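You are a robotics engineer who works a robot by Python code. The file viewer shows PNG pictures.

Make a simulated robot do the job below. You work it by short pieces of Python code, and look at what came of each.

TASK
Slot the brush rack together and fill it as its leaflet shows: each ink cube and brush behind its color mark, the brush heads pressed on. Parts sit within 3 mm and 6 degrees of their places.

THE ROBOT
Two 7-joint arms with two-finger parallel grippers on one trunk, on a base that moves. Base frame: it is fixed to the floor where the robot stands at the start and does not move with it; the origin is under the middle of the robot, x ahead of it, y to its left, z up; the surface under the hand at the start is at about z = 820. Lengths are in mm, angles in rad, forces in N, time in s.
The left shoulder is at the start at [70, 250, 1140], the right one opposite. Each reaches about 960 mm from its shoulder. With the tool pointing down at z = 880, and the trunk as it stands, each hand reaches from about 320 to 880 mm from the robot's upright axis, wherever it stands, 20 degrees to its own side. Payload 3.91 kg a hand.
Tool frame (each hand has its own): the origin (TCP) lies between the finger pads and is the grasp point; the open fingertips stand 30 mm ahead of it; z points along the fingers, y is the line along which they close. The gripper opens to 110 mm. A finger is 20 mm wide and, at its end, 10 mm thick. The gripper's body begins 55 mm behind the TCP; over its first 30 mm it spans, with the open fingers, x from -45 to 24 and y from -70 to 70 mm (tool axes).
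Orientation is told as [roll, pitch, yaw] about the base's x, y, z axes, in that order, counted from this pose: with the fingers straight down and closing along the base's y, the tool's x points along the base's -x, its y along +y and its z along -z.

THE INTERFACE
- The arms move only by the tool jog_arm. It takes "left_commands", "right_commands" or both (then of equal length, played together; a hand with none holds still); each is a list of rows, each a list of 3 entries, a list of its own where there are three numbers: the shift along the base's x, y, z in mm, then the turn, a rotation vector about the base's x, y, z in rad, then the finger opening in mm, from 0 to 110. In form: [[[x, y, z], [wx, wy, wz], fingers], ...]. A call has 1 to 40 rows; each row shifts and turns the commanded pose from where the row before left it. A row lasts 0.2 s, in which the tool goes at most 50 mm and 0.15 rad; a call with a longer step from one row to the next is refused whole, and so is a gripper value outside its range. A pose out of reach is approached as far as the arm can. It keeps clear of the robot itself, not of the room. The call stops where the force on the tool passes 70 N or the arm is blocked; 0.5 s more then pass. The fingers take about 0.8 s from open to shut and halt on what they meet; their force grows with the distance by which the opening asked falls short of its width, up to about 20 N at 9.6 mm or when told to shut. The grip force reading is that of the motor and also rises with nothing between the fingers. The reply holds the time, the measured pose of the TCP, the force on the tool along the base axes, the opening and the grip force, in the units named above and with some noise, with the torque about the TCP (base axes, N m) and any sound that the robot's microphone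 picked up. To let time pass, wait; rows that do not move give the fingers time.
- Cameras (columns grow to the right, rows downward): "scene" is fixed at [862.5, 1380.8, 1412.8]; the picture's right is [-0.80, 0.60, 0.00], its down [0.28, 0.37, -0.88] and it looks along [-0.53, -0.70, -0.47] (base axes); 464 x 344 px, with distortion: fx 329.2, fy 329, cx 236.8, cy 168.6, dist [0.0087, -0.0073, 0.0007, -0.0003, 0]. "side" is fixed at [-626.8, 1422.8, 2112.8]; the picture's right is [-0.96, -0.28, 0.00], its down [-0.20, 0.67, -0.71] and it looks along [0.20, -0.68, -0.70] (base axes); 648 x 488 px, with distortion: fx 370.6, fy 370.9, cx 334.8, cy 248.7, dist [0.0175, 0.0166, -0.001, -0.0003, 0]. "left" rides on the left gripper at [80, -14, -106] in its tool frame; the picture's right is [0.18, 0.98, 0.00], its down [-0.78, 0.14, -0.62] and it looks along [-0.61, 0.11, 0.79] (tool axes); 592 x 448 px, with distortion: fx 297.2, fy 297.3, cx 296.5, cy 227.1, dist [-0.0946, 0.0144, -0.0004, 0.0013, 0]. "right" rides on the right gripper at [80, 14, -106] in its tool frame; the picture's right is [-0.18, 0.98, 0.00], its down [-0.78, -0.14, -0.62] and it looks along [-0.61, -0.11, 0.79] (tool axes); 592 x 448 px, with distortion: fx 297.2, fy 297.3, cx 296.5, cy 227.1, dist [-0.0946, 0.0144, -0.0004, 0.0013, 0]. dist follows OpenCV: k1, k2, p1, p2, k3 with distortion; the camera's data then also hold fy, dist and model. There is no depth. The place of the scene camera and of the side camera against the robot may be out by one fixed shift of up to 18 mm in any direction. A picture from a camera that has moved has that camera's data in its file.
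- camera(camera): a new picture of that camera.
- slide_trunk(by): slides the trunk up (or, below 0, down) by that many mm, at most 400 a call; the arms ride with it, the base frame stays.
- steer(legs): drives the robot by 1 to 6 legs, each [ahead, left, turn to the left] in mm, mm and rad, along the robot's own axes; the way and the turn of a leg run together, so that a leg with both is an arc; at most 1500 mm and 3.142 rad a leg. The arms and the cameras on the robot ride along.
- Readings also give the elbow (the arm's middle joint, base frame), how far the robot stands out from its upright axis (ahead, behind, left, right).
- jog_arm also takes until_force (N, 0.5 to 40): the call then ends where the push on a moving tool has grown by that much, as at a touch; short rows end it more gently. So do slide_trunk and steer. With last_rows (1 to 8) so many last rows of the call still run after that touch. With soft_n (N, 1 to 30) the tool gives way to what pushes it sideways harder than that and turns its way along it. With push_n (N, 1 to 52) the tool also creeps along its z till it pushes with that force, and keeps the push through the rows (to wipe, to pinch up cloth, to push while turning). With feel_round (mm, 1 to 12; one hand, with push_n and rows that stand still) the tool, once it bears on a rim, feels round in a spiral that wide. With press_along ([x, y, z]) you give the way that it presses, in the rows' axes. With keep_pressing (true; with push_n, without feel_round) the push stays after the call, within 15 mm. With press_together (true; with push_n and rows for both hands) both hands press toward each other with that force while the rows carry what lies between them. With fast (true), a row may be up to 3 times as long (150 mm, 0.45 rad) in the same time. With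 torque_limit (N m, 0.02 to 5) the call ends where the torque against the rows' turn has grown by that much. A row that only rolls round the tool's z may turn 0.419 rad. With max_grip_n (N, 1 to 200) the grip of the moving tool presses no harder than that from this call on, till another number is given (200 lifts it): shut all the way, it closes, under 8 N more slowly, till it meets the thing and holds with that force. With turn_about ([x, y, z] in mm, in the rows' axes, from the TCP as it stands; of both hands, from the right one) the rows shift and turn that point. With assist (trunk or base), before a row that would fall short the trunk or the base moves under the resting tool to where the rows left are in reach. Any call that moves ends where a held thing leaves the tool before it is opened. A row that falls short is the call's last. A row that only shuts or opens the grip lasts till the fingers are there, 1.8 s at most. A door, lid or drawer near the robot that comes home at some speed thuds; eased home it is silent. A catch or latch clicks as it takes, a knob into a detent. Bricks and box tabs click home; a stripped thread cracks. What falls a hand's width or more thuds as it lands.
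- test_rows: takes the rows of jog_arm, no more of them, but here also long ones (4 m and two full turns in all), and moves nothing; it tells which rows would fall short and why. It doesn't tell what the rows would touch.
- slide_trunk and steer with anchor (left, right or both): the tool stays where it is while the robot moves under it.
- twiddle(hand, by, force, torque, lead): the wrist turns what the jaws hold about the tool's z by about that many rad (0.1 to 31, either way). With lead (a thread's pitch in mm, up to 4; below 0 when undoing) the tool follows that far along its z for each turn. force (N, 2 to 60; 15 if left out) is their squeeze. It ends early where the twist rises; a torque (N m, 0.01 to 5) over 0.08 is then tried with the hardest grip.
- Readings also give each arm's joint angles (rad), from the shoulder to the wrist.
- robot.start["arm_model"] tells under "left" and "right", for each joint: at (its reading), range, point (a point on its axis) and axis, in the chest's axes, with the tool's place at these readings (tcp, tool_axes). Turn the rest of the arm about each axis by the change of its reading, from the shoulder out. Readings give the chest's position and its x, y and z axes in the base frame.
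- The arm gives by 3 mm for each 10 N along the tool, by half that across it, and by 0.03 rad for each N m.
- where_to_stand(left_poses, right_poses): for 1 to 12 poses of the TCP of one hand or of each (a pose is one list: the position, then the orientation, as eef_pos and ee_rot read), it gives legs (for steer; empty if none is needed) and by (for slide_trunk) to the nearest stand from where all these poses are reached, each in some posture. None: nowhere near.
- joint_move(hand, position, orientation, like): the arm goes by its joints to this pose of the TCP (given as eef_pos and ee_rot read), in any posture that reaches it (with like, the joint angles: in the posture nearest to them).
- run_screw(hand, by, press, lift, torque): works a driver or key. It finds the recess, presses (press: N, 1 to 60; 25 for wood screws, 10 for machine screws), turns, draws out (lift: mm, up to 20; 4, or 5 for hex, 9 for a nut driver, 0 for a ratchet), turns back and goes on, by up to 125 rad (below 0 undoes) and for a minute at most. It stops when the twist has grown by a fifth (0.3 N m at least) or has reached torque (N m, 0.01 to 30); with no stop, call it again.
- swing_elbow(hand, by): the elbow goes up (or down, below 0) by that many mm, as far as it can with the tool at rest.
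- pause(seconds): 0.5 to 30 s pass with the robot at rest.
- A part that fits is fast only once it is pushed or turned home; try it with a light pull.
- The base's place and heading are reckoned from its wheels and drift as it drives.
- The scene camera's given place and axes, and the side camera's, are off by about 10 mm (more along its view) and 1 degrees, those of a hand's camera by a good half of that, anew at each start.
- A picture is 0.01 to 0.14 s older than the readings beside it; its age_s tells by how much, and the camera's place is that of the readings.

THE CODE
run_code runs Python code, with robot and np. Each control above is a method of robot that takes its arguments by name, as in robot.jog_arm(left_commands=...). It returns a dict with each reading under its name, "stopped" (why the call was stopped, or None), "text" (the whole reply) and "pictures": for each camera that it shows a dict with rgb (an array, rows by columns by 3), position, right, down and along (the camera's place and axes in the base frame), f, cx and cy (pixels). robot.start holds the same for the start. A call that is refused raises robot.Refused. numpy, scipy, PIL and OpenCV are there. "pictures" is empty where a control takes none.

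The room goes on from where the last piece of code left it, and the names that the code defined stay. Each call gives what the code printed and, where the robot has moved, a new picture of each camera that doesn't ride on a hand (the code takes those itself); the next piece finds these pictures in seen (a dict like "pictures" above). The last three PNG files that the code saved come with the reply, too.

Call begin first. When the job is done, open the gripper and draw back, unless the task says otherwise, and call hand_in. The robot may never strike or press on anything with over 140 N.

Request:
begin()

```text
The code runs in /workdir/runs/start0.
time_s: 0.0
left_eef_pos: [322.6, 487.8, 1062.8]
left_ee_rot: [-0.003, 0.001, 0.0]
left_force: [0.2, -0.4, -0.5]
left_wrist_torque: [-0.01, 0.01, -0.01]
left_gripper_width: 110.0
left_gripper_force: 0.1
left_joint angles: [-0.812, 1.361, 1.286, 2.269, 1.765, -2.014, 0.553]
left_elbow: [25.1, 644.9, 1093.0]
right_eef_pos: [575.6, 54.2, 1063.7]
right_ee_rot: [-0.002, 0.001, 0.0]
right_force: [-0.4, 0.2, 0.0]
right_wrist_torque: [-0.02, -0.01, 0.01]
right_gripper_width: 110.1
right_gripper_force: 0.1
right_joint angles: [1.573, 0.14, -1.269, 1.477, -1.6, 1.869, -1.81]
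right_elbow: [470.5, -285.8, 1143.2]
trunk travel left (down, up): [-575.0, 365.0]
robot x, y, heading: [-2.2, -1.7, -0.002]
stands out: [623.0, 290.0, 720.0, 359.0]
chest position: [4.0, 2.0, 1140.1]
chest axes: [[1.0, 0.0, -0.003], [0.0, 1.0, -0.0019], [0.003, 0.0019, 1.0]]
at 0 s; pictures: scene, side
```

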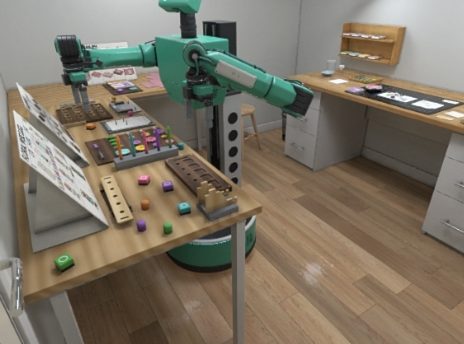

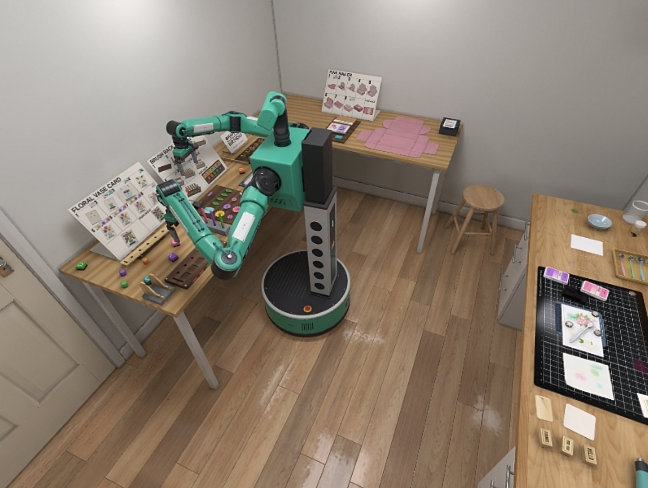

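```python
from PIL import Image
import cv2
def save(name,rgb,s=2):
    im=Image.fromarray(rgb); im=im.resize((int(im.width*s),int(im.height*s)),Image.LANCZOS); im.save(name+'.png')
print(robot.start.keys())
for c in ['left','right']:
    r=robot.camera(camera=c); p=r['pictures'][c]
    print({k:v for k,v in p.items() if k!='rgb'})
    save(c,p['rgb'])
save('scene',robot.start['pictures']['scene']['rgb'],3)
print(robot.start['arm_model'])
```

```text
dict_keys(['stopped', 'text', 'time_s', 'left_eef_pos', 'left_ee_rot', 'left_force', 'left_wrist_torque', 'left_gripper_width', 'left_gripper_force', 'left_joint angles', 'left_elbow', 'right_eef_pos', 'right_ee_rot', 'right_force', 'right_wrist_torque', 'right_gripper_width', 'right_gripper_force', 'right_joint angles', 'right_elbow', 'trunk travel left (down, up)', 'robot x, y, heading', 'stands out', 'chest position', 'chest axes', 'pictures', 'arm_model'])
{'position': array([ 245. ,  474.4, 1170.1]), 'right': array([-1.776e-01,  9.841e-01, -1.000e-04]), 'down': array([0.7762, 0.1401, 0.6148]), 'along': array([ 0.605 ,  0.1092, -0.7888]), 'f': 297.2, 'cx': 296.5, 'cy': 227.1, 'fy': 297.3, 'dist': array([-0.0946,  0.0144, -0.0004,  0.0013,  0.    ]), 'model': 'radial', 'age_s': 0.026}
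{'position': array([ 495.4,   68.8, 1170.2]), 'right': array([ 1.784e-01,  9.840e-01, -6.000e-04]), 'down': array([ 0.7761, -0.1403,  0.6149]), 'along': array([ 0.605 , -0.1101, -0.7886]), 'f': 297.2, 'cx': 296.5, 'cy': 227.1, 'fy': 297.3, 'dist': array([-0.0946,  0.0144, -0.0004,  0.0013,  0.    ]), 'model': 'radial', 'age_s': 0.022}
{'left': {'at': [-0.81228, 1.36171, 1.28648, 2.2684, 1.764, -2.01463, 0.55379], 'range': [[-1.15192, 2.96706], [-0.40143, 2.56563], [-2.56563, 2.56563], [0.03491, 2.51327], [-2.86234, 2.86234], [-2.00713, 2.00713], [-3.00197, 3.00197]], 'point': [[66.5, 172.2, 0.9], [66.5, 247.8, 1.0], [48.5, 365.2, -15.9], [23.9, 643.2, -46.6], [123.5, 604.3, 8.1], [316.1, 484.4, 116.8], [316.4, 484.5, 61.8]], 'axis': [[0.0, -1.0, -0.0019], [0.6901, 0.0014, -0.7237], [0.1502, -0.9785, 0.1413], [0.4638, -0.0565, -0.8841], [-0.7656, 0.4765, -0.4321], [-0.5264, -0.8502, -0.0047], [-0.0051, -0.0024, 1.0]], 'slides': [False, False, False, False, False, False, False], 'tcp': [317.1, 484.9, -73.2], 'tool_axes': [[-1.0, 0.0006, -0.0051], [0.0006, 1.0, 0.0024], [0.0051, 0.0024, -1.0]]}, 'right': {'at': [1.57219, 0.14032, -1.26955, 1.47655, -1.60047, 1.86977, -1.80973], 'range': [[-1.15192, 2.96706], [-0.40143, 2.56563], [-2.56563, 2.56563], [0.03491, 2.51327], [-2.86234, 2.86234], [-2.00713, 2.00713], [-3.00197, 3.00197]], 'point': [[66.5, -176.6, 0.2], [66.5, -252.2, 0.0], [185.4, -269.0, 0.5], [465.2, -289.3, 7.7], [511.3, -184.0, 42.5], [567.9, 49.4, 117.5], [568.2, 49.6, 62.5]], 'axis': [[0.0, -1.0, -0.0019], [0.0044, 0.0019, -1.0], [0.9902, -0.1399, 0.0041], [-0.0457, -0.2957, 0.9542], [0.2248, 0.9276, 0.2982], [-0.9715, 0.2368, -0.0043], [0.0051, 0.0028, -1.0]], 'slides': [False, False, False, False, False, False, False], 'tcp': [568.9, 49.9, -72.5], 'tool_axes':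 [[-1.0, 0.0001, -0.0051], [0.0001, 1.0, 0.0028], [0.0051, 0.0028, -1.0]]}}
at 0 s; pictures: left.png, right.png, scene.png
```

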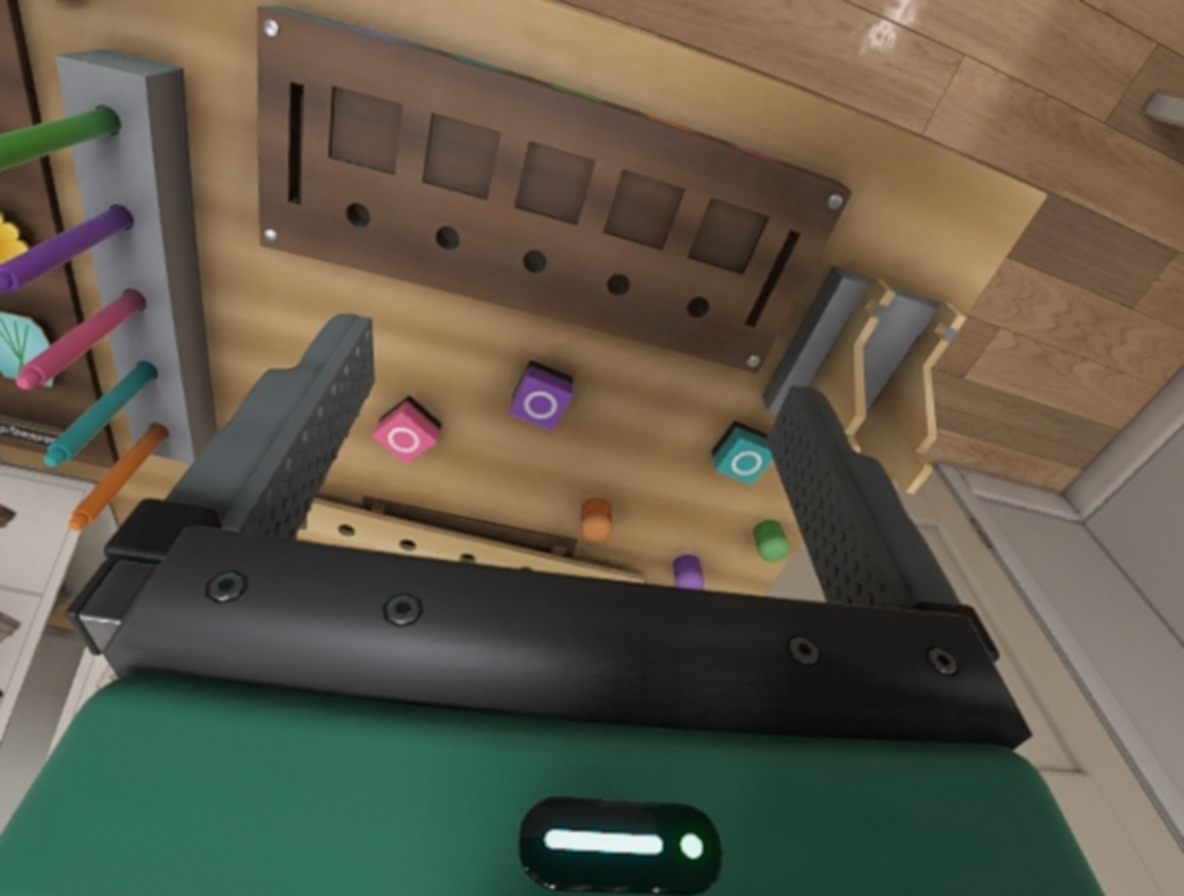

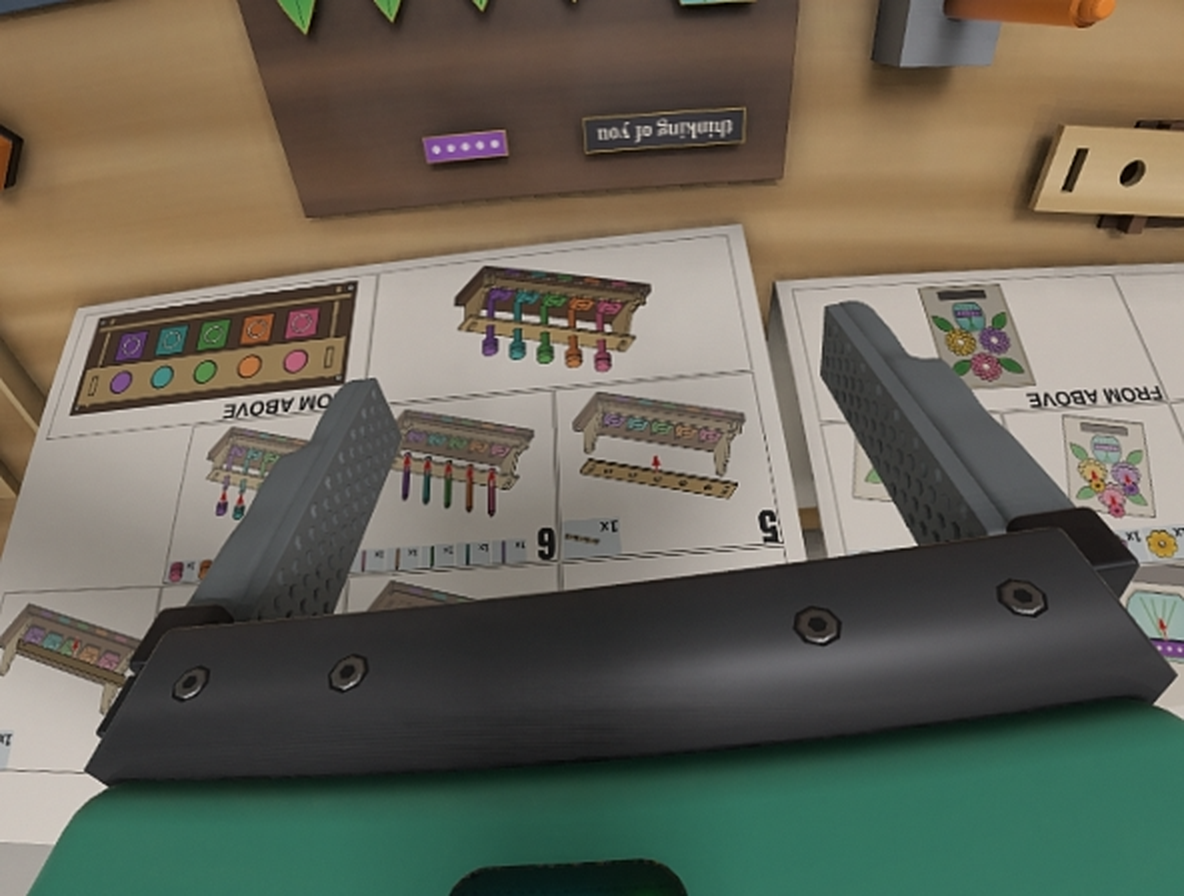

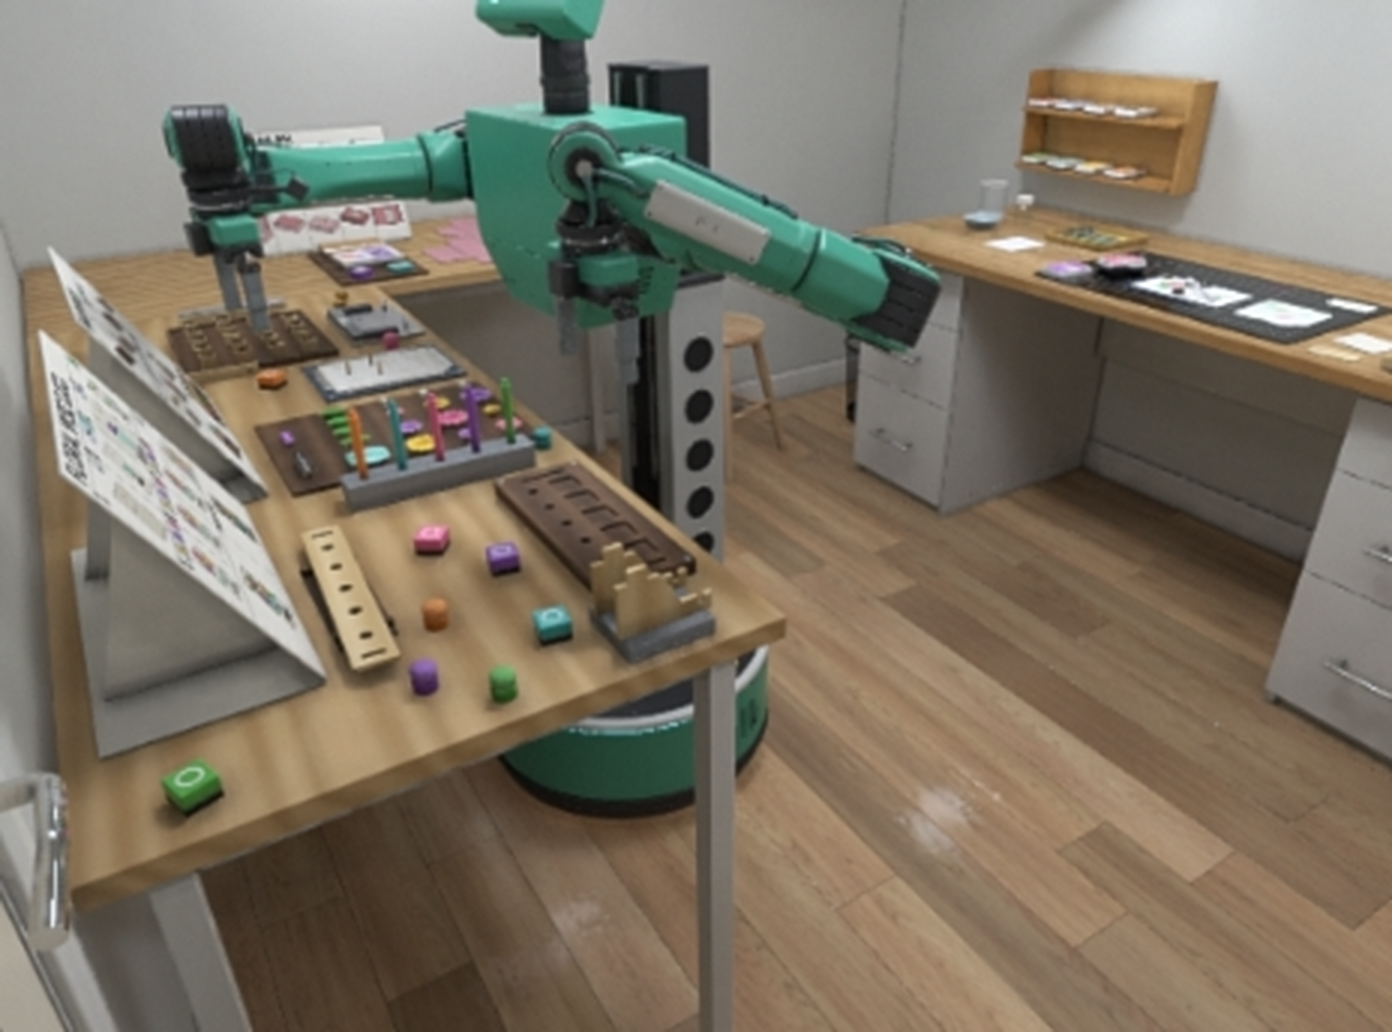

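```python
from scipy.spatial.transform import Rotation as Rot
import time, pickle
np.set_printoptions(precision=2,suppress=True)
R0=np.diag([-1.,1.,-1.])
def Rof(rpy): return Rot.from_euler('xyz',rpy).as_matrix()@R0
def rpyof(R): return Rot.from_matrix(R@R0.T).as_euler('xyz')
S={'last':robot.start}
def upd(r):
    if 'left_eef_pos' in r: S['last']=r
    return r
def pose(h):
    r=S['last']; return np.array(r[h+'_eef_pos'],float),np.array(r[h+'_ee_rot'],float)
def Kof(p): return np.array([[p['f'],0,p['cx']],[0,p.get('fy',p['f']),p['cy']],[0,0,1.]])
def Mof(p): return np.array([p['right'],p['down'],p['along']],float)
def ray(p,u,v):
    n=cv2.undistortPointsIter(np.array([[[u,v]]],float),Kof(p),np.array(p['dist'],float),None,None,(3,50,1e-9))[0,0]
    d=Mof(p).T@np.array([n[0],n[1],1.]); return np.array(p['position'],float),d/np.linalg.norm(d)
def onz(p,u,v,z):
    o,d=ray(p,u,v); return o+d*(z-o[2])/d[2]
def proj(p,X):
    X=np.atleast_2d(np.array(X,float)); c=(X-p['position'])@Mof(p).T
    uv,_=cv2.projectPoints(c,np.zeros(3),np.zeros(3),Kof(p),np.array(p['dist'],float)); return uv[:,0]
def tri(obs):
    A=np.zeros((3,3));b=np.zeros(3);rs=[]
    for p,u,v in obs:
        o,d=ray(p,u,v);P=np.eye(3)-np.outer(d,d);A+=P;b+=P@o;rs.append((o,P))
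    X=np.linalg.solve(A,b); return X,[round(float(np.linalg.norm(P@(X-o))),2) for o,P in rs]
PICS={}
def cam(c,name=None,s=2,show=True):
    r=robot.camera(camera=c); upd(r); p=r['pictures'][c]
    p=dict(p)
    if c in('left','right'):
        p['tcp'],p['rpy']=pose(c); p['hand']=c
    name=name or c
    PICS[name]=p
    if show: save(name,p['rgb'],s)
    return p
L0=cam('left','L0',show=False); Rr0=cam('right','R0',show=False)
print(robot.camera(camera='left').keys())
sc=robot.start['pictures']['scene']; sd=robot.start['pictures']['side']
for n,(u,v) in dict(pink=(404,440),purple=(541,404),teal=(746,463),screw1=(271,27),screw2=(835,201),screw3=(753,361),screw4=(270,235)).items():
    print(n,onz(L0,u/2,v/2,840))
for n,(u,v) in dict(lf_bl=(741,225),lf_br=(78,309),lf2=(776,281)).items():
    print(n,onz(Rr0,u/2,v/2,825))
for n,(u,v) in dict(green=(190,778),orange=(271,377),pinkhead=(390,340),tealhead=(541,437),pink=(431,535),purple=(502,551),teal=(552,616),corner=(785,617),corner2=(75,890)).items():
    print(n,onz(sc,u/3,v/3,835))
print(tri([(sc,52/3,248/3),(sd,148,160)]), tri([(sc,40/3,331/3),(sd,137,162)]))
save('side',sd['rgb'][80:340,40:340],4)
```

```text
dict_keys(['stopped', 'text', 'taken', 'pictures'])
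pink [509.3  387.91 840.  ]
purple [462.88 478.76 840.  ]
teal [486.59 629.34 840.  ]
screw1 [272.36 323.5  840.  ]
screw2 [303.99 618.04 840.  ]
screw3 [406.76 606.32 840.  ]
screw4 [376.1  312.19 840.  ]
lf_bl [611.1  133.96 825.  ]
lf_br [ 579.32 -294.45  825.  ]
lf2 [648.69 153.81 825.  ]
green [831.99 634.64 835.  ]
orange [ 507.79 -288.07  835.  ]
pinkhead [ 279.46 -354.87  835.  ]
tealhead [270.63 197.91 835.  ]
pink [511.72 372.25 835.  ]
purple [461.94 456.76 835.  ]
teal [480.93 607.67 835.  ]
corner [290.82 754.28 835.  ]
corner2 [924.12 706.48 835.  ]
(array([ 764.07,   82.23, 1127.61]), [30.73, 30.73]) (array([ 815.75,   97.01, 1077.25]), [4.84, 4.84])
at 0 s; pictures: side.png
```

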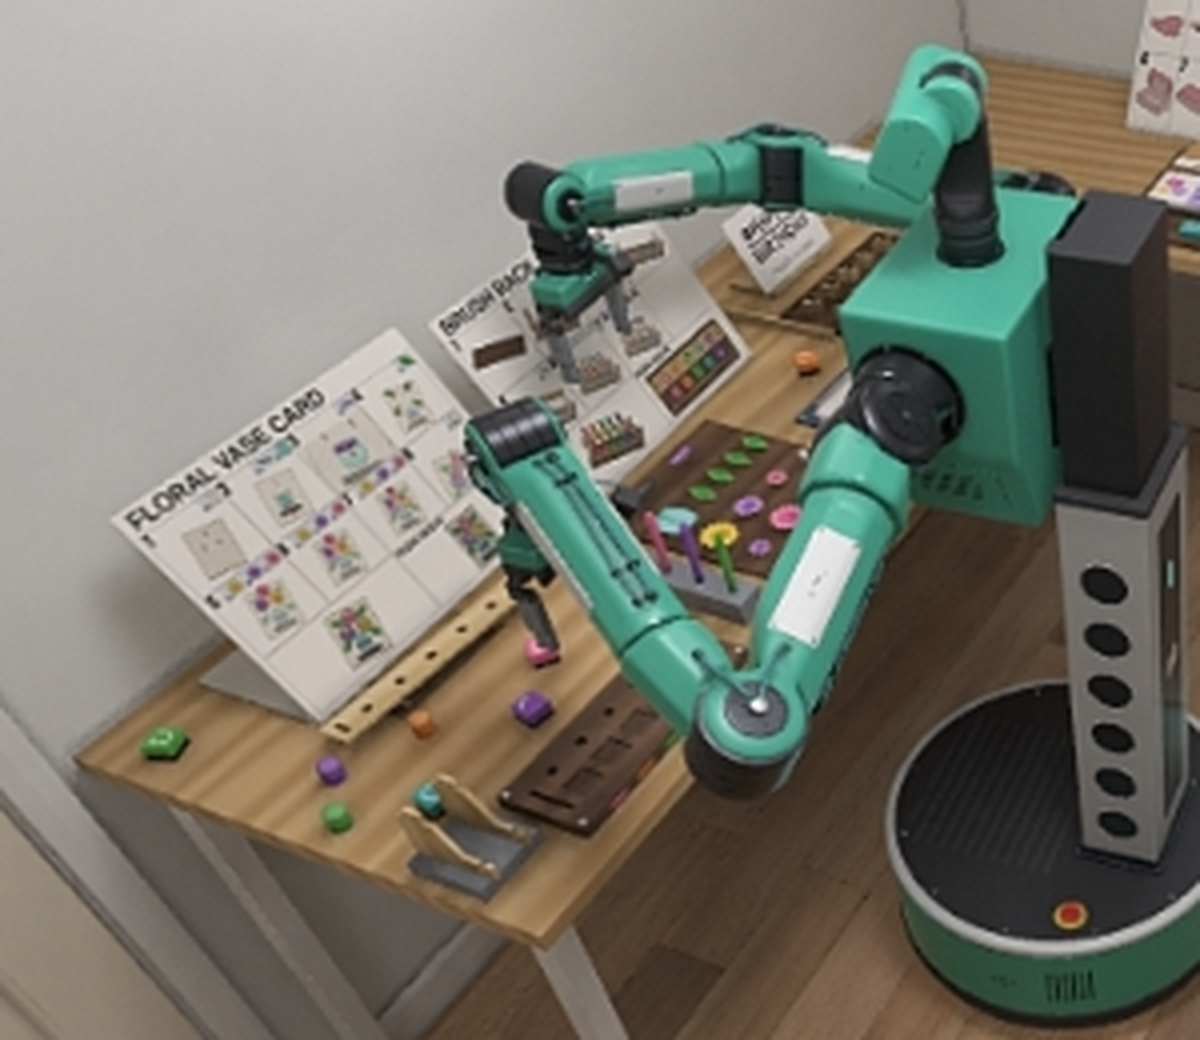

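```python
GR={'left':110.,'right':110.}
def brief(r,h):
    print(h,'pos',np.array(r[h+'_eef_pos']),'rot',np.round(r[h+'_ee_rot'],3).tolist(),'F',np.array(r[h+'_force']),'w',r[h+'_gripper_width'],'gf',r[h+'_gripper_force'],'stop',r['stopped'], 't',r['time_s'])
    for l in r['text'].split('\n'):
        if any(k in l.lower() for k in ['sound','click','thud','short','heard','crack']): print('   >>',l)
def mkrows(dp,dw,g,step=40,astep=0.12,n=None):
    dp=np.array(dp,float);dw=np.array(dw,float)
    if n is None: n=max(1,int(np.ceil(max(np.linalg.norm(dp)/step,np.linalg.norm(dw)/astep))))
    return [[(dp/n).tolist(),(dw/n).tolist(),float(g)] for _ in range(n)]
def jog(h,rows,quiet=False,**kw):
    r=upd(robot.jog_arm(**{h+'_commands':rows},**kw)); GR[h]=rows[-1][2]
    if not quiet or r['stopped']: brief(r,h)
    return r
def delta(h,pos=None,rpy=None):
    p,e=pose(h)
    dp=np.zeros(3) if pos is None else np.array(pos,float)-p
    dw=np.zeros(3) if rpy is None else Rot.from_matrix(Rof(rpy)@Rof(e).T).as_rotvec()
    return dp,dw
def goto(h,pos=None,rpy=None,g=None,step=40,astep=0.12,fix=0,quiet=False,**kw):
    g=GR[h] if g is None else g
    dp,dw=delta(h,pos,rpy)
    rows=mkrows(dp,dw,g,step,astep)
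    while rows:
        r=jog(h,rows[:40],quiet=True,**kw); rows=rows[40:]
        if r['stopped']: return r
    for i in range(fix):
        dp,dw=delta(h,pos,rpy)
        if np.linalg.norm(dp)<0.25 and np.linalg.norm(dw)<0.003: break
        if np.linalg.norm(dp)>10 or np.linalg.norm(dw)>0.1: print('far off',dp,dw);break
        r=jog(h,mkrows(dp,dw,g,n=1)+[[[0,0,0],[0,0,0],g]],quiet=True)
    if not quiet: brief(r,h)
    return r
def test(h,pos=None,rpy=None):
    dp,dw=delta(h,pos,rpy)
    r=robot.test_rows(**{h+'_commands':mkrows(dp,dw,GR[h])[:40]}); print(r['text']); return r
def grip(h,g,n=1,**kw):
    return jog(h,[[[0,0,0],[0,0,0],float(g)]]*n,**kw)
def saveup(name,p,s=2,box=None):
    rgb=p['rgb']
    if box is not None: rgb=rgb[box[1]:box[3],box[0]:box[2]]
    save(name,np.ascontiguousarray(rgb[::-1,::-1]),s)
r=goto('right',[540,-80,1130],[0,-0.55,0])
print(r['text'])
p=cam('right','lf1',show=False); saveup('lf1',p,2.5)
```

```text
right pos [ 537.1  -81.2 1131.8] rot [0.003, -0.548, 0.003] F [-0.5  0.  -0.9] w 110.1 gf 0.0 stop None t 2.1
time_s: 2.1
left_eef_pos: [322.7, 487.6, 1062.8]
left_ee_rot: [-0.003, 0.001, 0.0]
left_force: [-0.7, 0.4, -0.2]
left_wrist_torque: [0.0, 0.0, -0.03]
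left_gripper_width: 110.0
left_gripper_force: 0.1
left_joint angles: [-0.829, 1.36, 1.293, 2.267, 1.759, -2.005, 0.548]
left_elbow: [26.6, 647.3, 1096.0]
right_eef_pos: [537.1, -81.2, 1131.8]
right_ee_rot: [0.003, -0.548, 0.003]
right_force: [-0.5, 0.0, -0.9]
right_wrist_torque: [-0.04, 0.0, -0.02]
right_gripper_width: 110.1
right_gripper_force: 0.0
right_joint angles: [1.772, 0.559, -1.351, 2.065, -1.819, 1.73, -1.688]
right_elbow: [412.5, -444.8, 1213.4]
right joints allow a turn about the tool's z of: [4.712, -1.222]
trunk travel left (down, up): [-575.0, 365.0]
robot x, y, heading: [-2.2, -1.7, -0.002]
stands out: [562.0, 290.0, 719.0, 518.0]
chest position: [3.3, 0.9, 1142.2]
chest axes: [[1.0, -0.0001, -0.0027], [0.0001, 1.0, -0.0013], [0.0027, 0.0013, 1.0]]
at 2 s; pictures: scene, side, lf1.png
```

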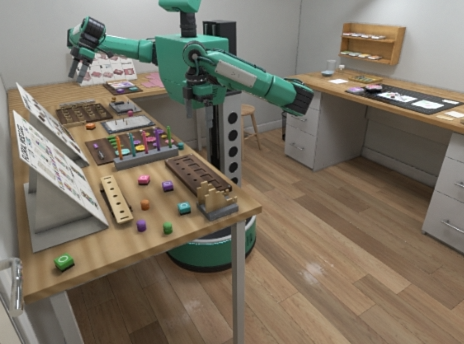

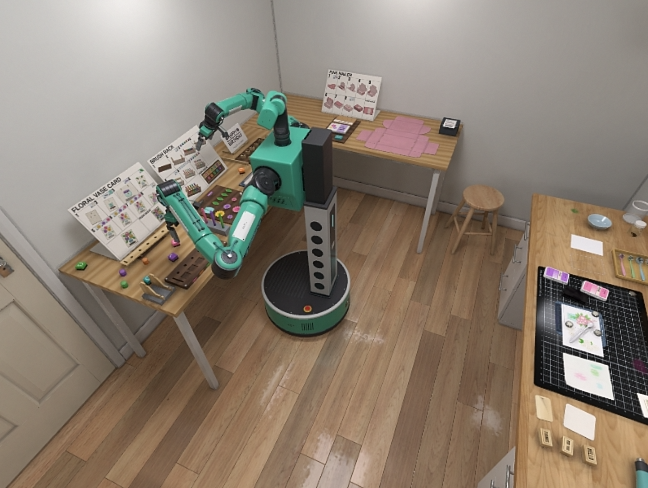

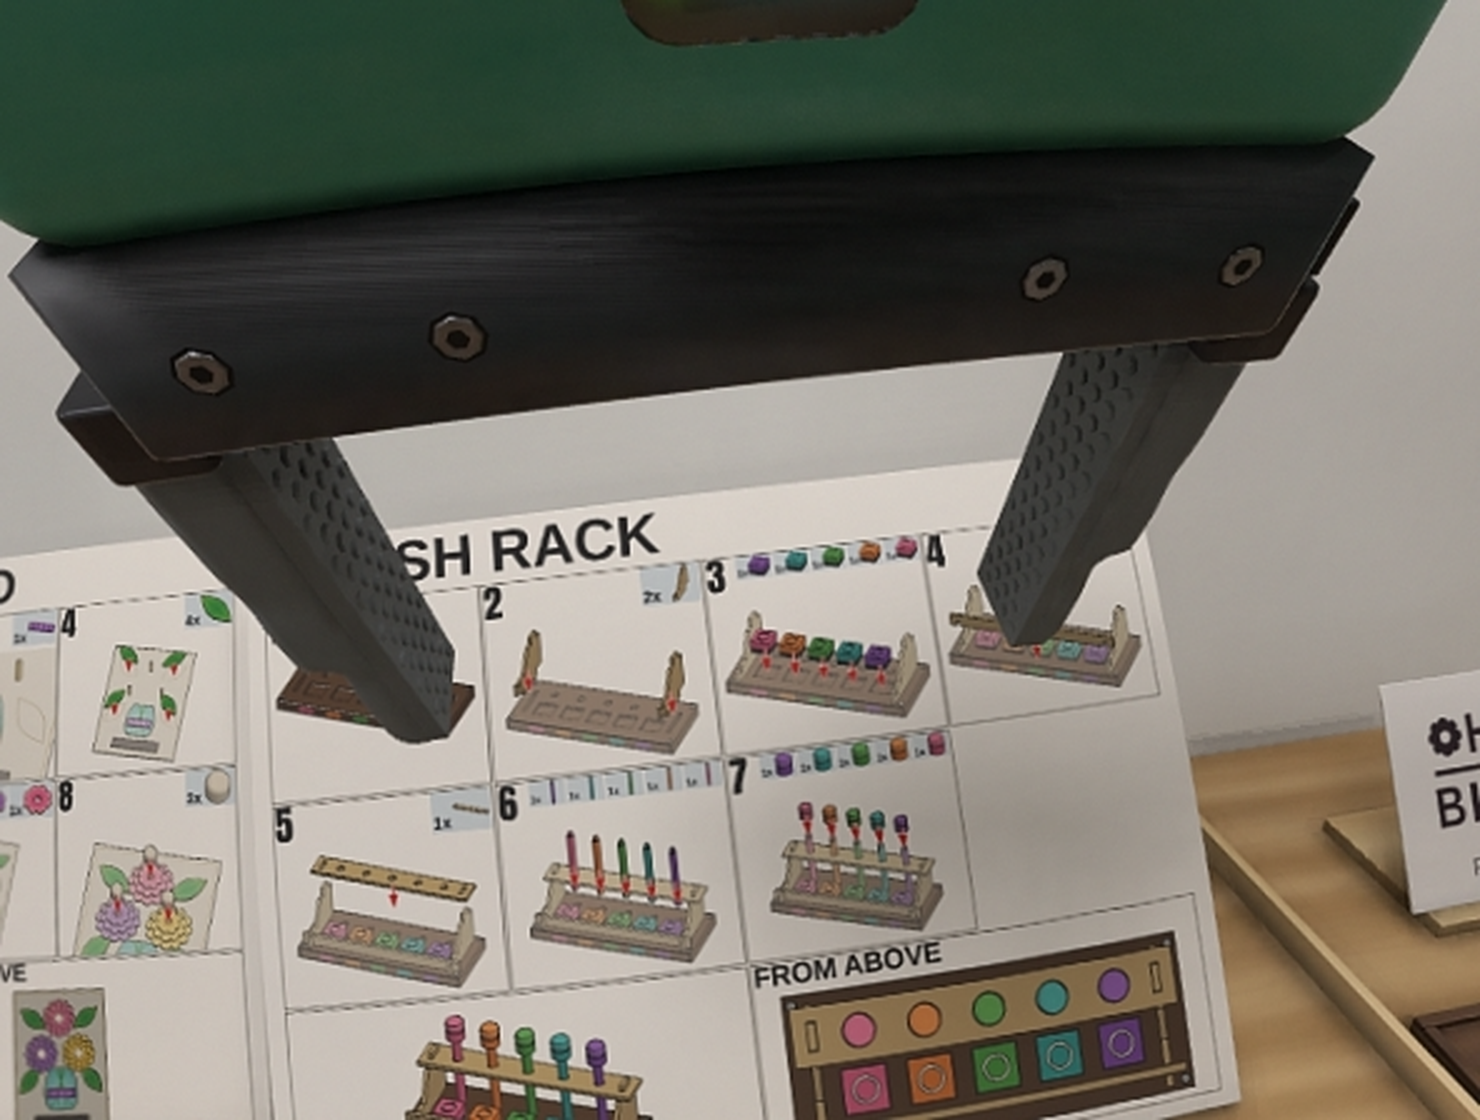

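```python
def up(x,y,s): return 591-(x/s-0.5), 447-(y/s-0.5)
lf=PICS['lf1']
P=[]
for a,b in [((1113,985),(120,382)),((858,1030),(295,361)),((285,825),(769,526)),((509,803),(546,543))]:
    X,e=tri([(lf,*up(*a,2.5)),(Rr0,b[0]/2,b[1]/2)]); print(X,e); P.append(X)
P=np.array(P); c=P.mean(0); n=np.linalg.svd(P-c)[2][2]; n*=-np.sign(n[0]); print(c,n)
def onplane(p,u,v,c,n):
    o,d=ray(p,u,v); return o+d*((c-o)@n)/(d@n)
for nm,a in dict(p1=(375,700),p2=(600,690),p3=(825,660),p4=(1045,640),p5=(390,920),p6=(620,890),p7=(850,870),top=(1000,462)).items():
    print(nm,onplane(lf,*up(*a,2.5),c,n))
LFc,LFn=c,n
```

```text
[ 609.02 -234.55  884.83] [2.45, 2.45]
[ 619.08 -122.76  882.08] [2.31, 2.31]
[702.27 115.44 971.77] [1.76, 1.76]
[690.96  11.15 974.66] [2.18, 2.18]
[655.33 -57.68 928.34] [-0.85  0.1   0.52]
p1 [ 723.03   68.31 1015.48]
p2 [ 708.74  -34.46 1011.33]
p3 [ 698.84 -135.05 1013.96]
p4 [ 686.4  -234.68 1012.26]
p5 [672.92  71.26 932.98]
p6 [664.02 -31.33 937.61]
p7 [ 652.03 -130.06  936.47]
top [ 730.84 -232.8  1084.58]
at 2 s; pictures: none, as the robot has not moved
```

```python
CAMT={}
for h,p in (('left',L0),('right',Rr0)):
    R=Rof(p['rpy']); CAMT[h]=(R.T@(p['position']-p['tcp']),Mof(p)@R)
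print(CAMT)
def lookpose(h,target,dist,rpy,uv=(296,130)):
    t,M=CAMT[h]; R=Rof(rpy)
    d=np.array([(uv[0]-296.5)/297.2,(uv[1]-227.1)/297.3,1]); d/=np.linalg.norm(d)
    dw=R@(M.T@d)
    return np.array(target,float)-dw*dist-R@t
rp=[0,-0.72,0]
for nm,t in (('a',[715,15,1013]),('b',[690,-200,1013])):
    q=lookpose('right',t,215,rp,(296,100)); tip=q+Rof(rp)@np.array([0,0,30]); print(q,(tip-LFc)@LFn)
    goto('right',q,rp)
    p=cam('right','lf'+nm,show=False); saveup('lf'+nm,p,3,(40,0,552,280))
```

```text
{'left': (array([  77.71,  -13.72, -107.18]), array([[ 0.18,  0.98, -0.  ],
       [-0.78,  0.14, -0.62],
       [-0.61,  0.11,  0.79]])), 'right': (array([  80.31,   14.39, -106.45]), array([[-0.18,  0.98, -0.  ],
       [-0.78, -0.14, -0.62],
       [-0.61, -0.11,  0.79]]))}
[ 667.81   10.43 1106.46] 60.00336554629888
right pos [ 668.8    8.3 1104.7] rot [-0.006, -0.718, 0.0] F [-0.7  0.  -0.7] w 110.1 gf 0.0 stop None t 3.6
[ 642.81 -204.57 1106.46] 60.34627650683022
right pos [ 644.8 -202.  1109.3] rot [0.005, -0.724, 0.0] F [ 0.2  1.3 -0.5] w 110.1 gf 0.1 stop None t 5.3
at 5 s; pictures: scene, side, lfa.png, lfb.png
```

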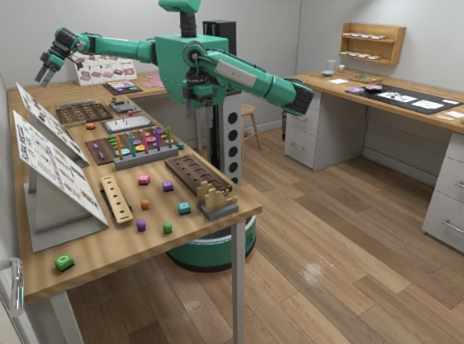

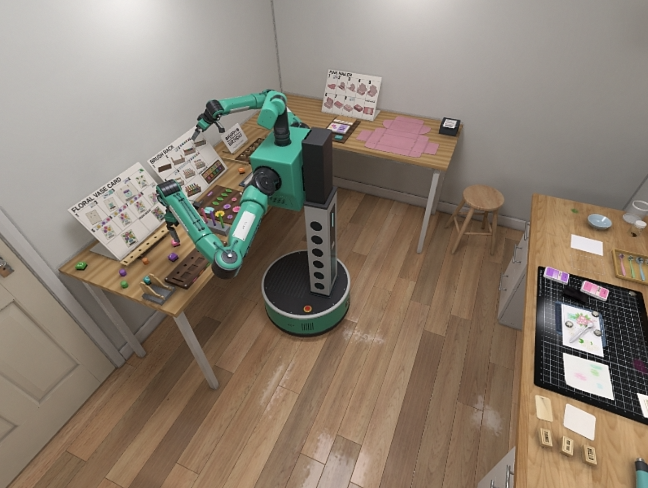

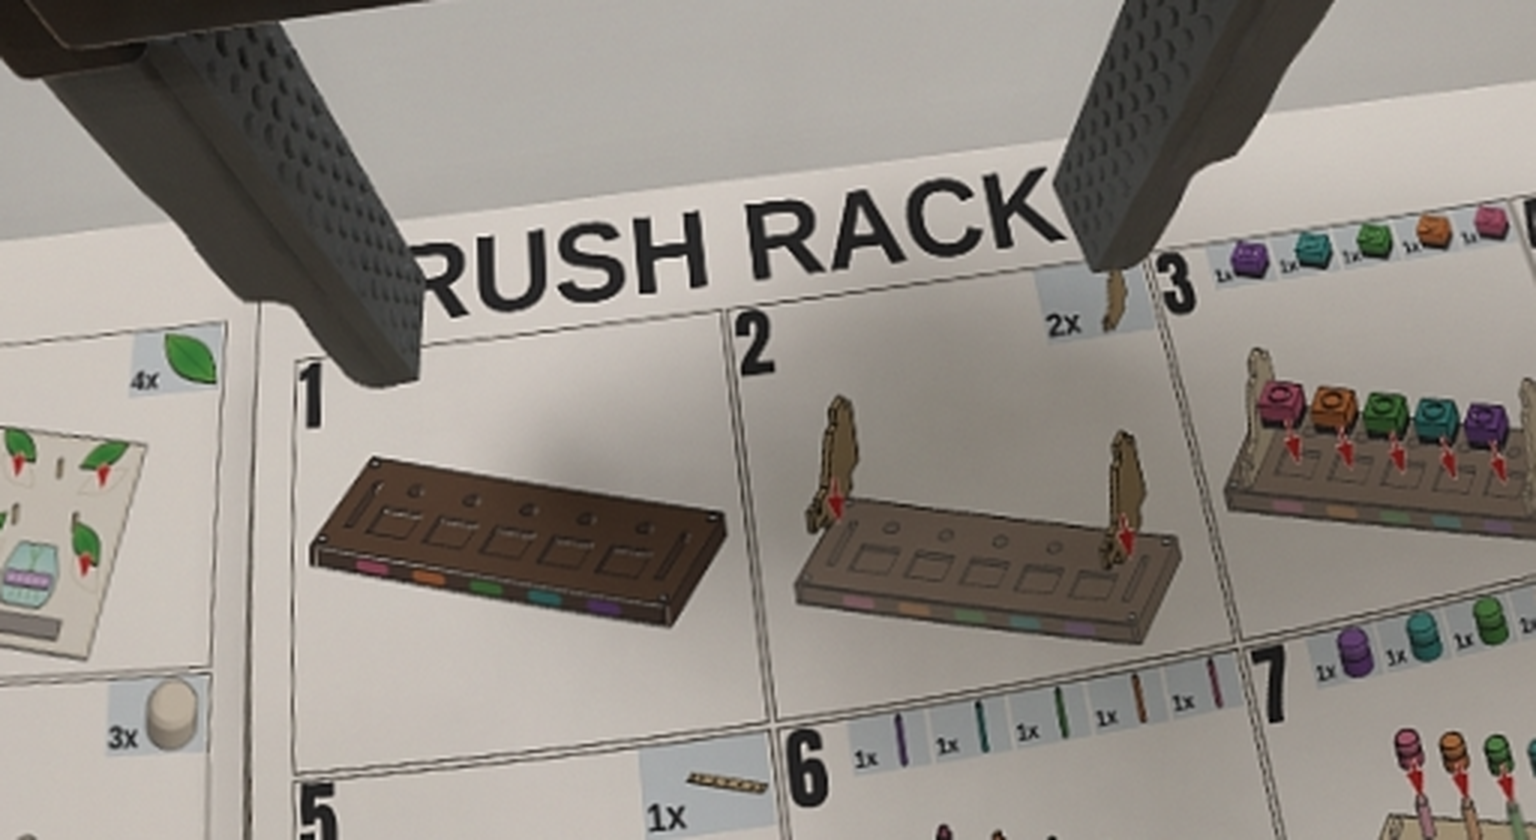

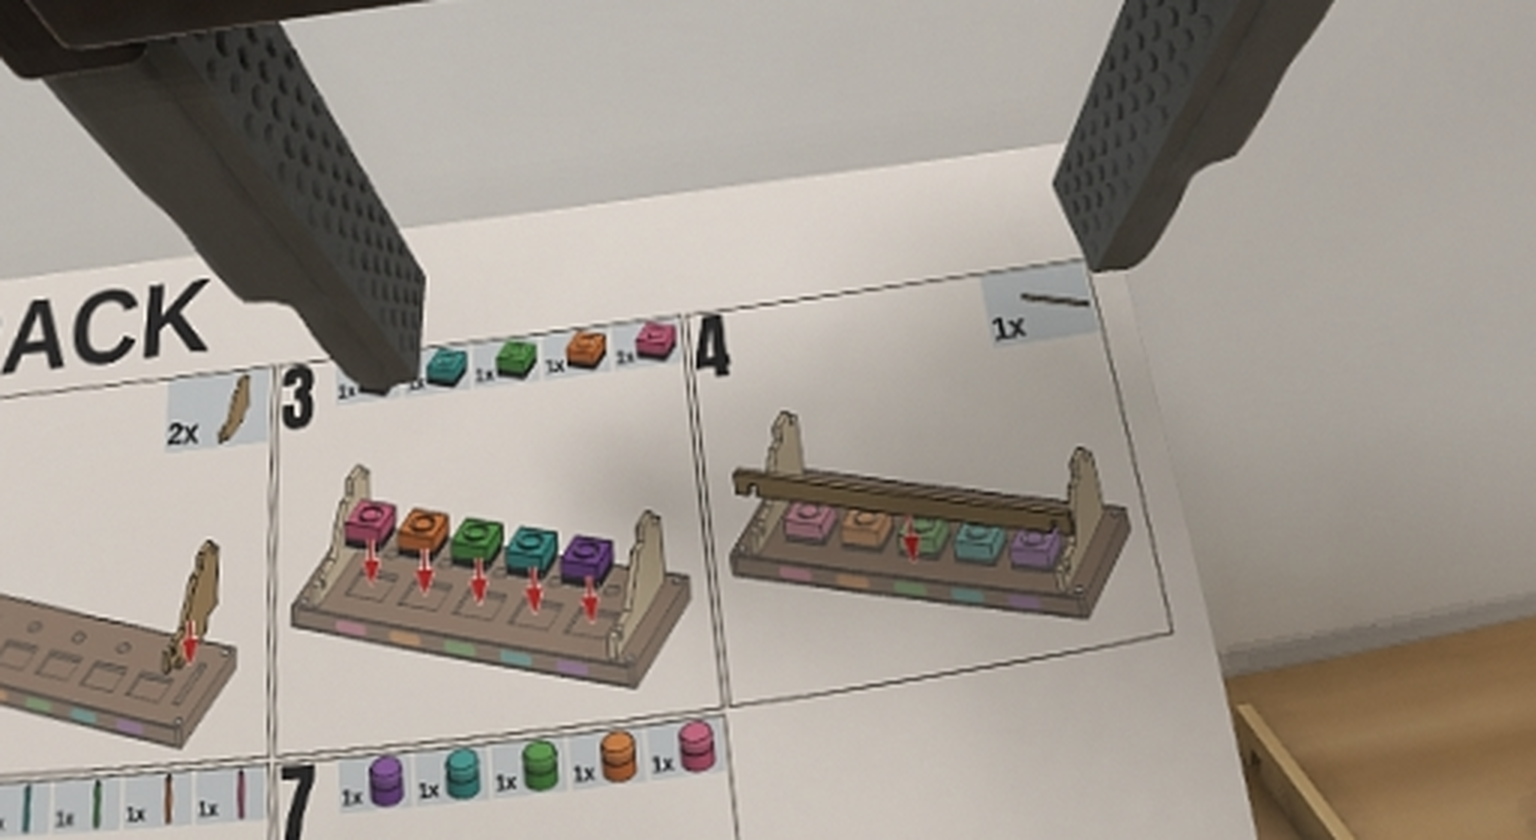

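```python
rp=[0,-0.72,0]
for nm,t in (('c',[640,-170,905]),('d',[660,20,915])):
    q=lookpose('right',t,230,rp,(296,100)); tip=q+Rof(rp)@np.array([0,0,30]); print(q,(tip-LFc)@LFn)
    goto('right',q,rp)
    p=cam('right','lf'+nm,show=False); saveup('lf'+nm,p,3,(40,0,552,280))
    R=Rof(p['rpy']); print(R.T@(p['position']-p['tcp']),np.round(Mof(p)@R,4).tolist())
```

```text
[ 580.4  -173.88 1006.87] 64.60435511885728
right pos [ 578.4 -176.1 1004.1] rot [0.005, -0.724, -0.002] F [-1.   0.1  0. ] w 110.1 gf 0.0 stop None t 7.2
[  79.9    15.38 -107.68] [[-0.1777, 0.9841, 0.0008], [-0.7754, -0.1395, -0.6159], [-0.6059, -0.11, 0.7878]]
[ 600.4    16.12 1016.87] 71.27063931952775
right pos [ 599.3   16.7 1017.9] rot [-0.006, -0.72, 0.002] F [0.9 0.5 0.6] w 110.1 gf 0.1 stop None t 8.8
[  81.12   15.12 -106.22] [[-0.1786, 0.984, 0.0019], [-0.7766, -0.1397, -0.6142], [-0.604, -0.1111, 0.7891]]
at 9 s; pictures: scene, side, lfc.png, lfd.png
```

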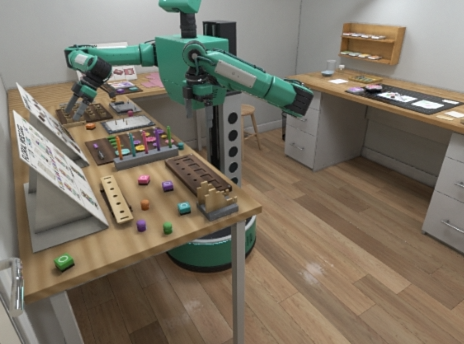

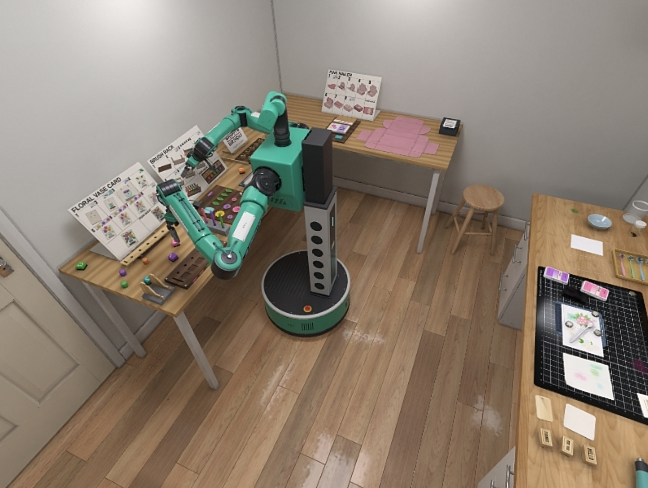

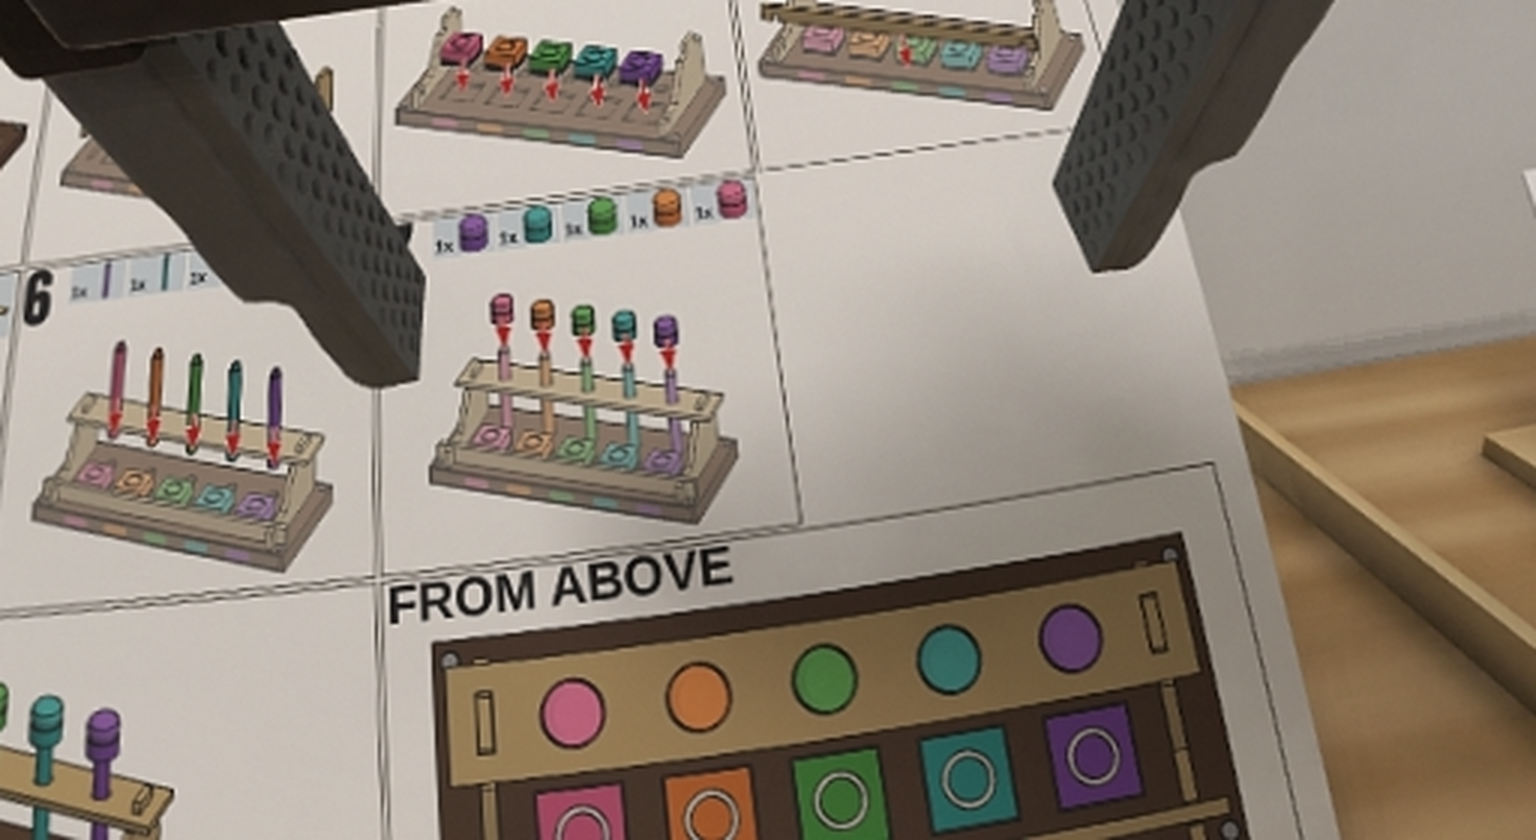

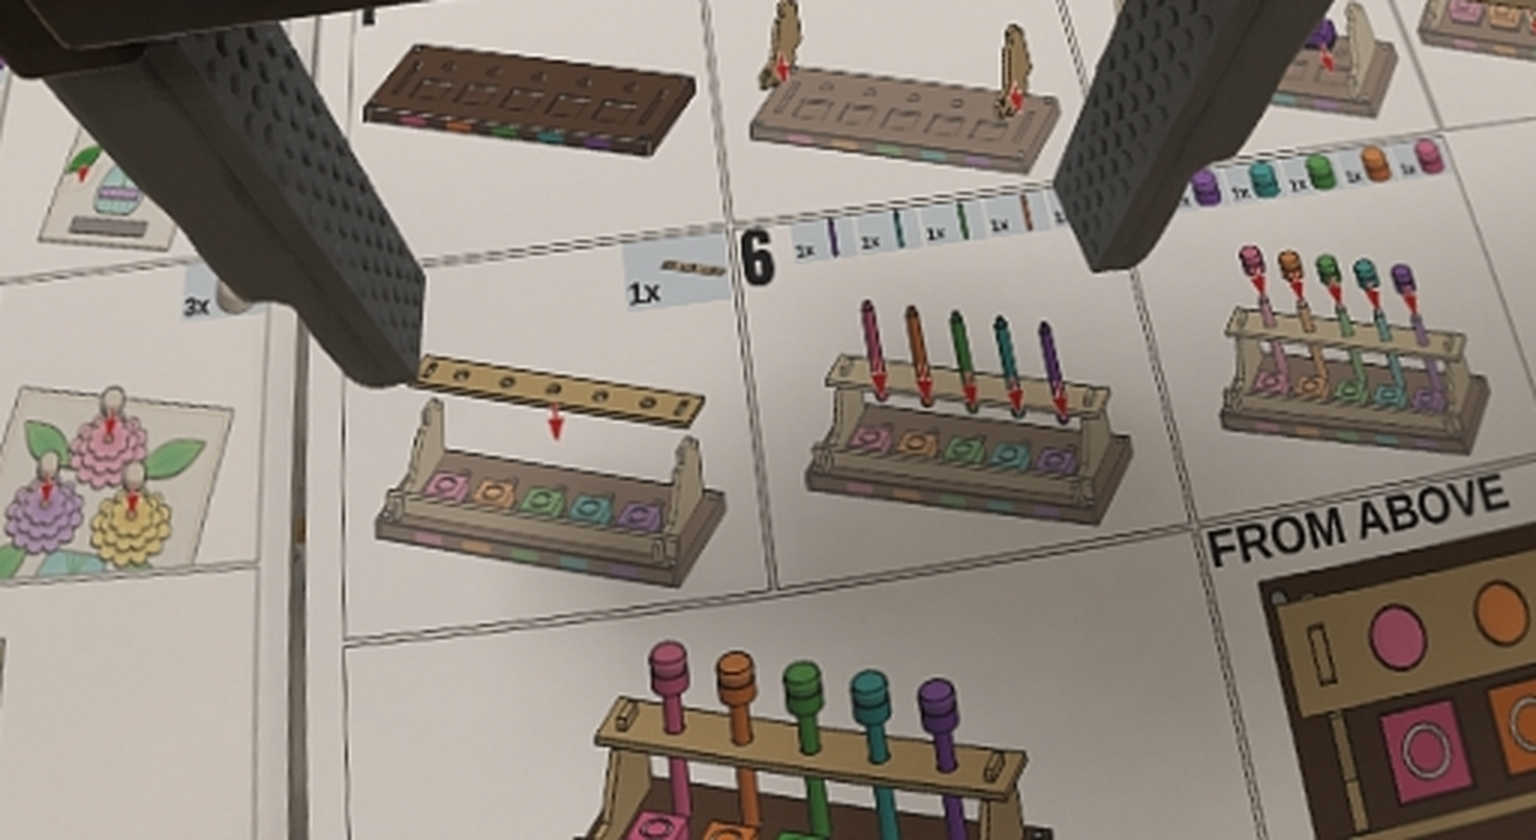

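```python
rp=[0,-0.5,0]
q=lookpose('right',[620,-90,870],260,rp,(296,110)); tip=q+Rof(rp)@np.array([0,0,30]); print(q,(tip-LFc)@LFn)
goto('right',q,rp)
p=cam('right','lfe',show=False); saveup('lfe',p,3,(40,0,552,280))
for i in range(4):
    upd(robot.pause(seconds=0.5))
    p=cam('right','tmp',show=False)
    R=Rof(p['rpy']); print(p['tcp'],p['position'],R.T@(p['position']-p['tcp']),np.round(p['along'],4).tolist(),p['rpy'].tolist())
print(robot.camera(camera='right')['text'])
```

```text
[558.28 -91.22 999.08] 89.99475076740848
right pos [557.8 -89.7 999.3] rot [0.001, -0.496, 0.003] F [-0.1  0.3  0.3] w 110.1 gf 0.1 stop None t 9.9
[558.3 -90.  998.9] [ 437.3  -74.9 1053.7] [  80.51   15.36 -105.61] [0.9079, -0.1083, -0.4051] [-0.001, -0.494, 0.003]
[558.1 -88.9 998.4] [ 437.4  -74.7 1053.7] [  79.8    14.46 -106.07] [0.908, -0.1084, -0.4048] [-0.001, -0.496, 0.003]
[558.1 -88.8 998.4] [ 437.4  -74.6 1053.7] [  79.8    14.46 -106.07] [0.908, -0.1083, -0.4047] [-0.001, -0.496, 0.003]
[558.1 -88.8 998.4] [ 437.4  -74.6 1053.7] [  79.8    14.46 -106.07] [0.908, -0.1083, -0.4048] [-0.001, -0.496, 0.003]
taken
at 12 s; pictures: scene, side, lfe.png
```

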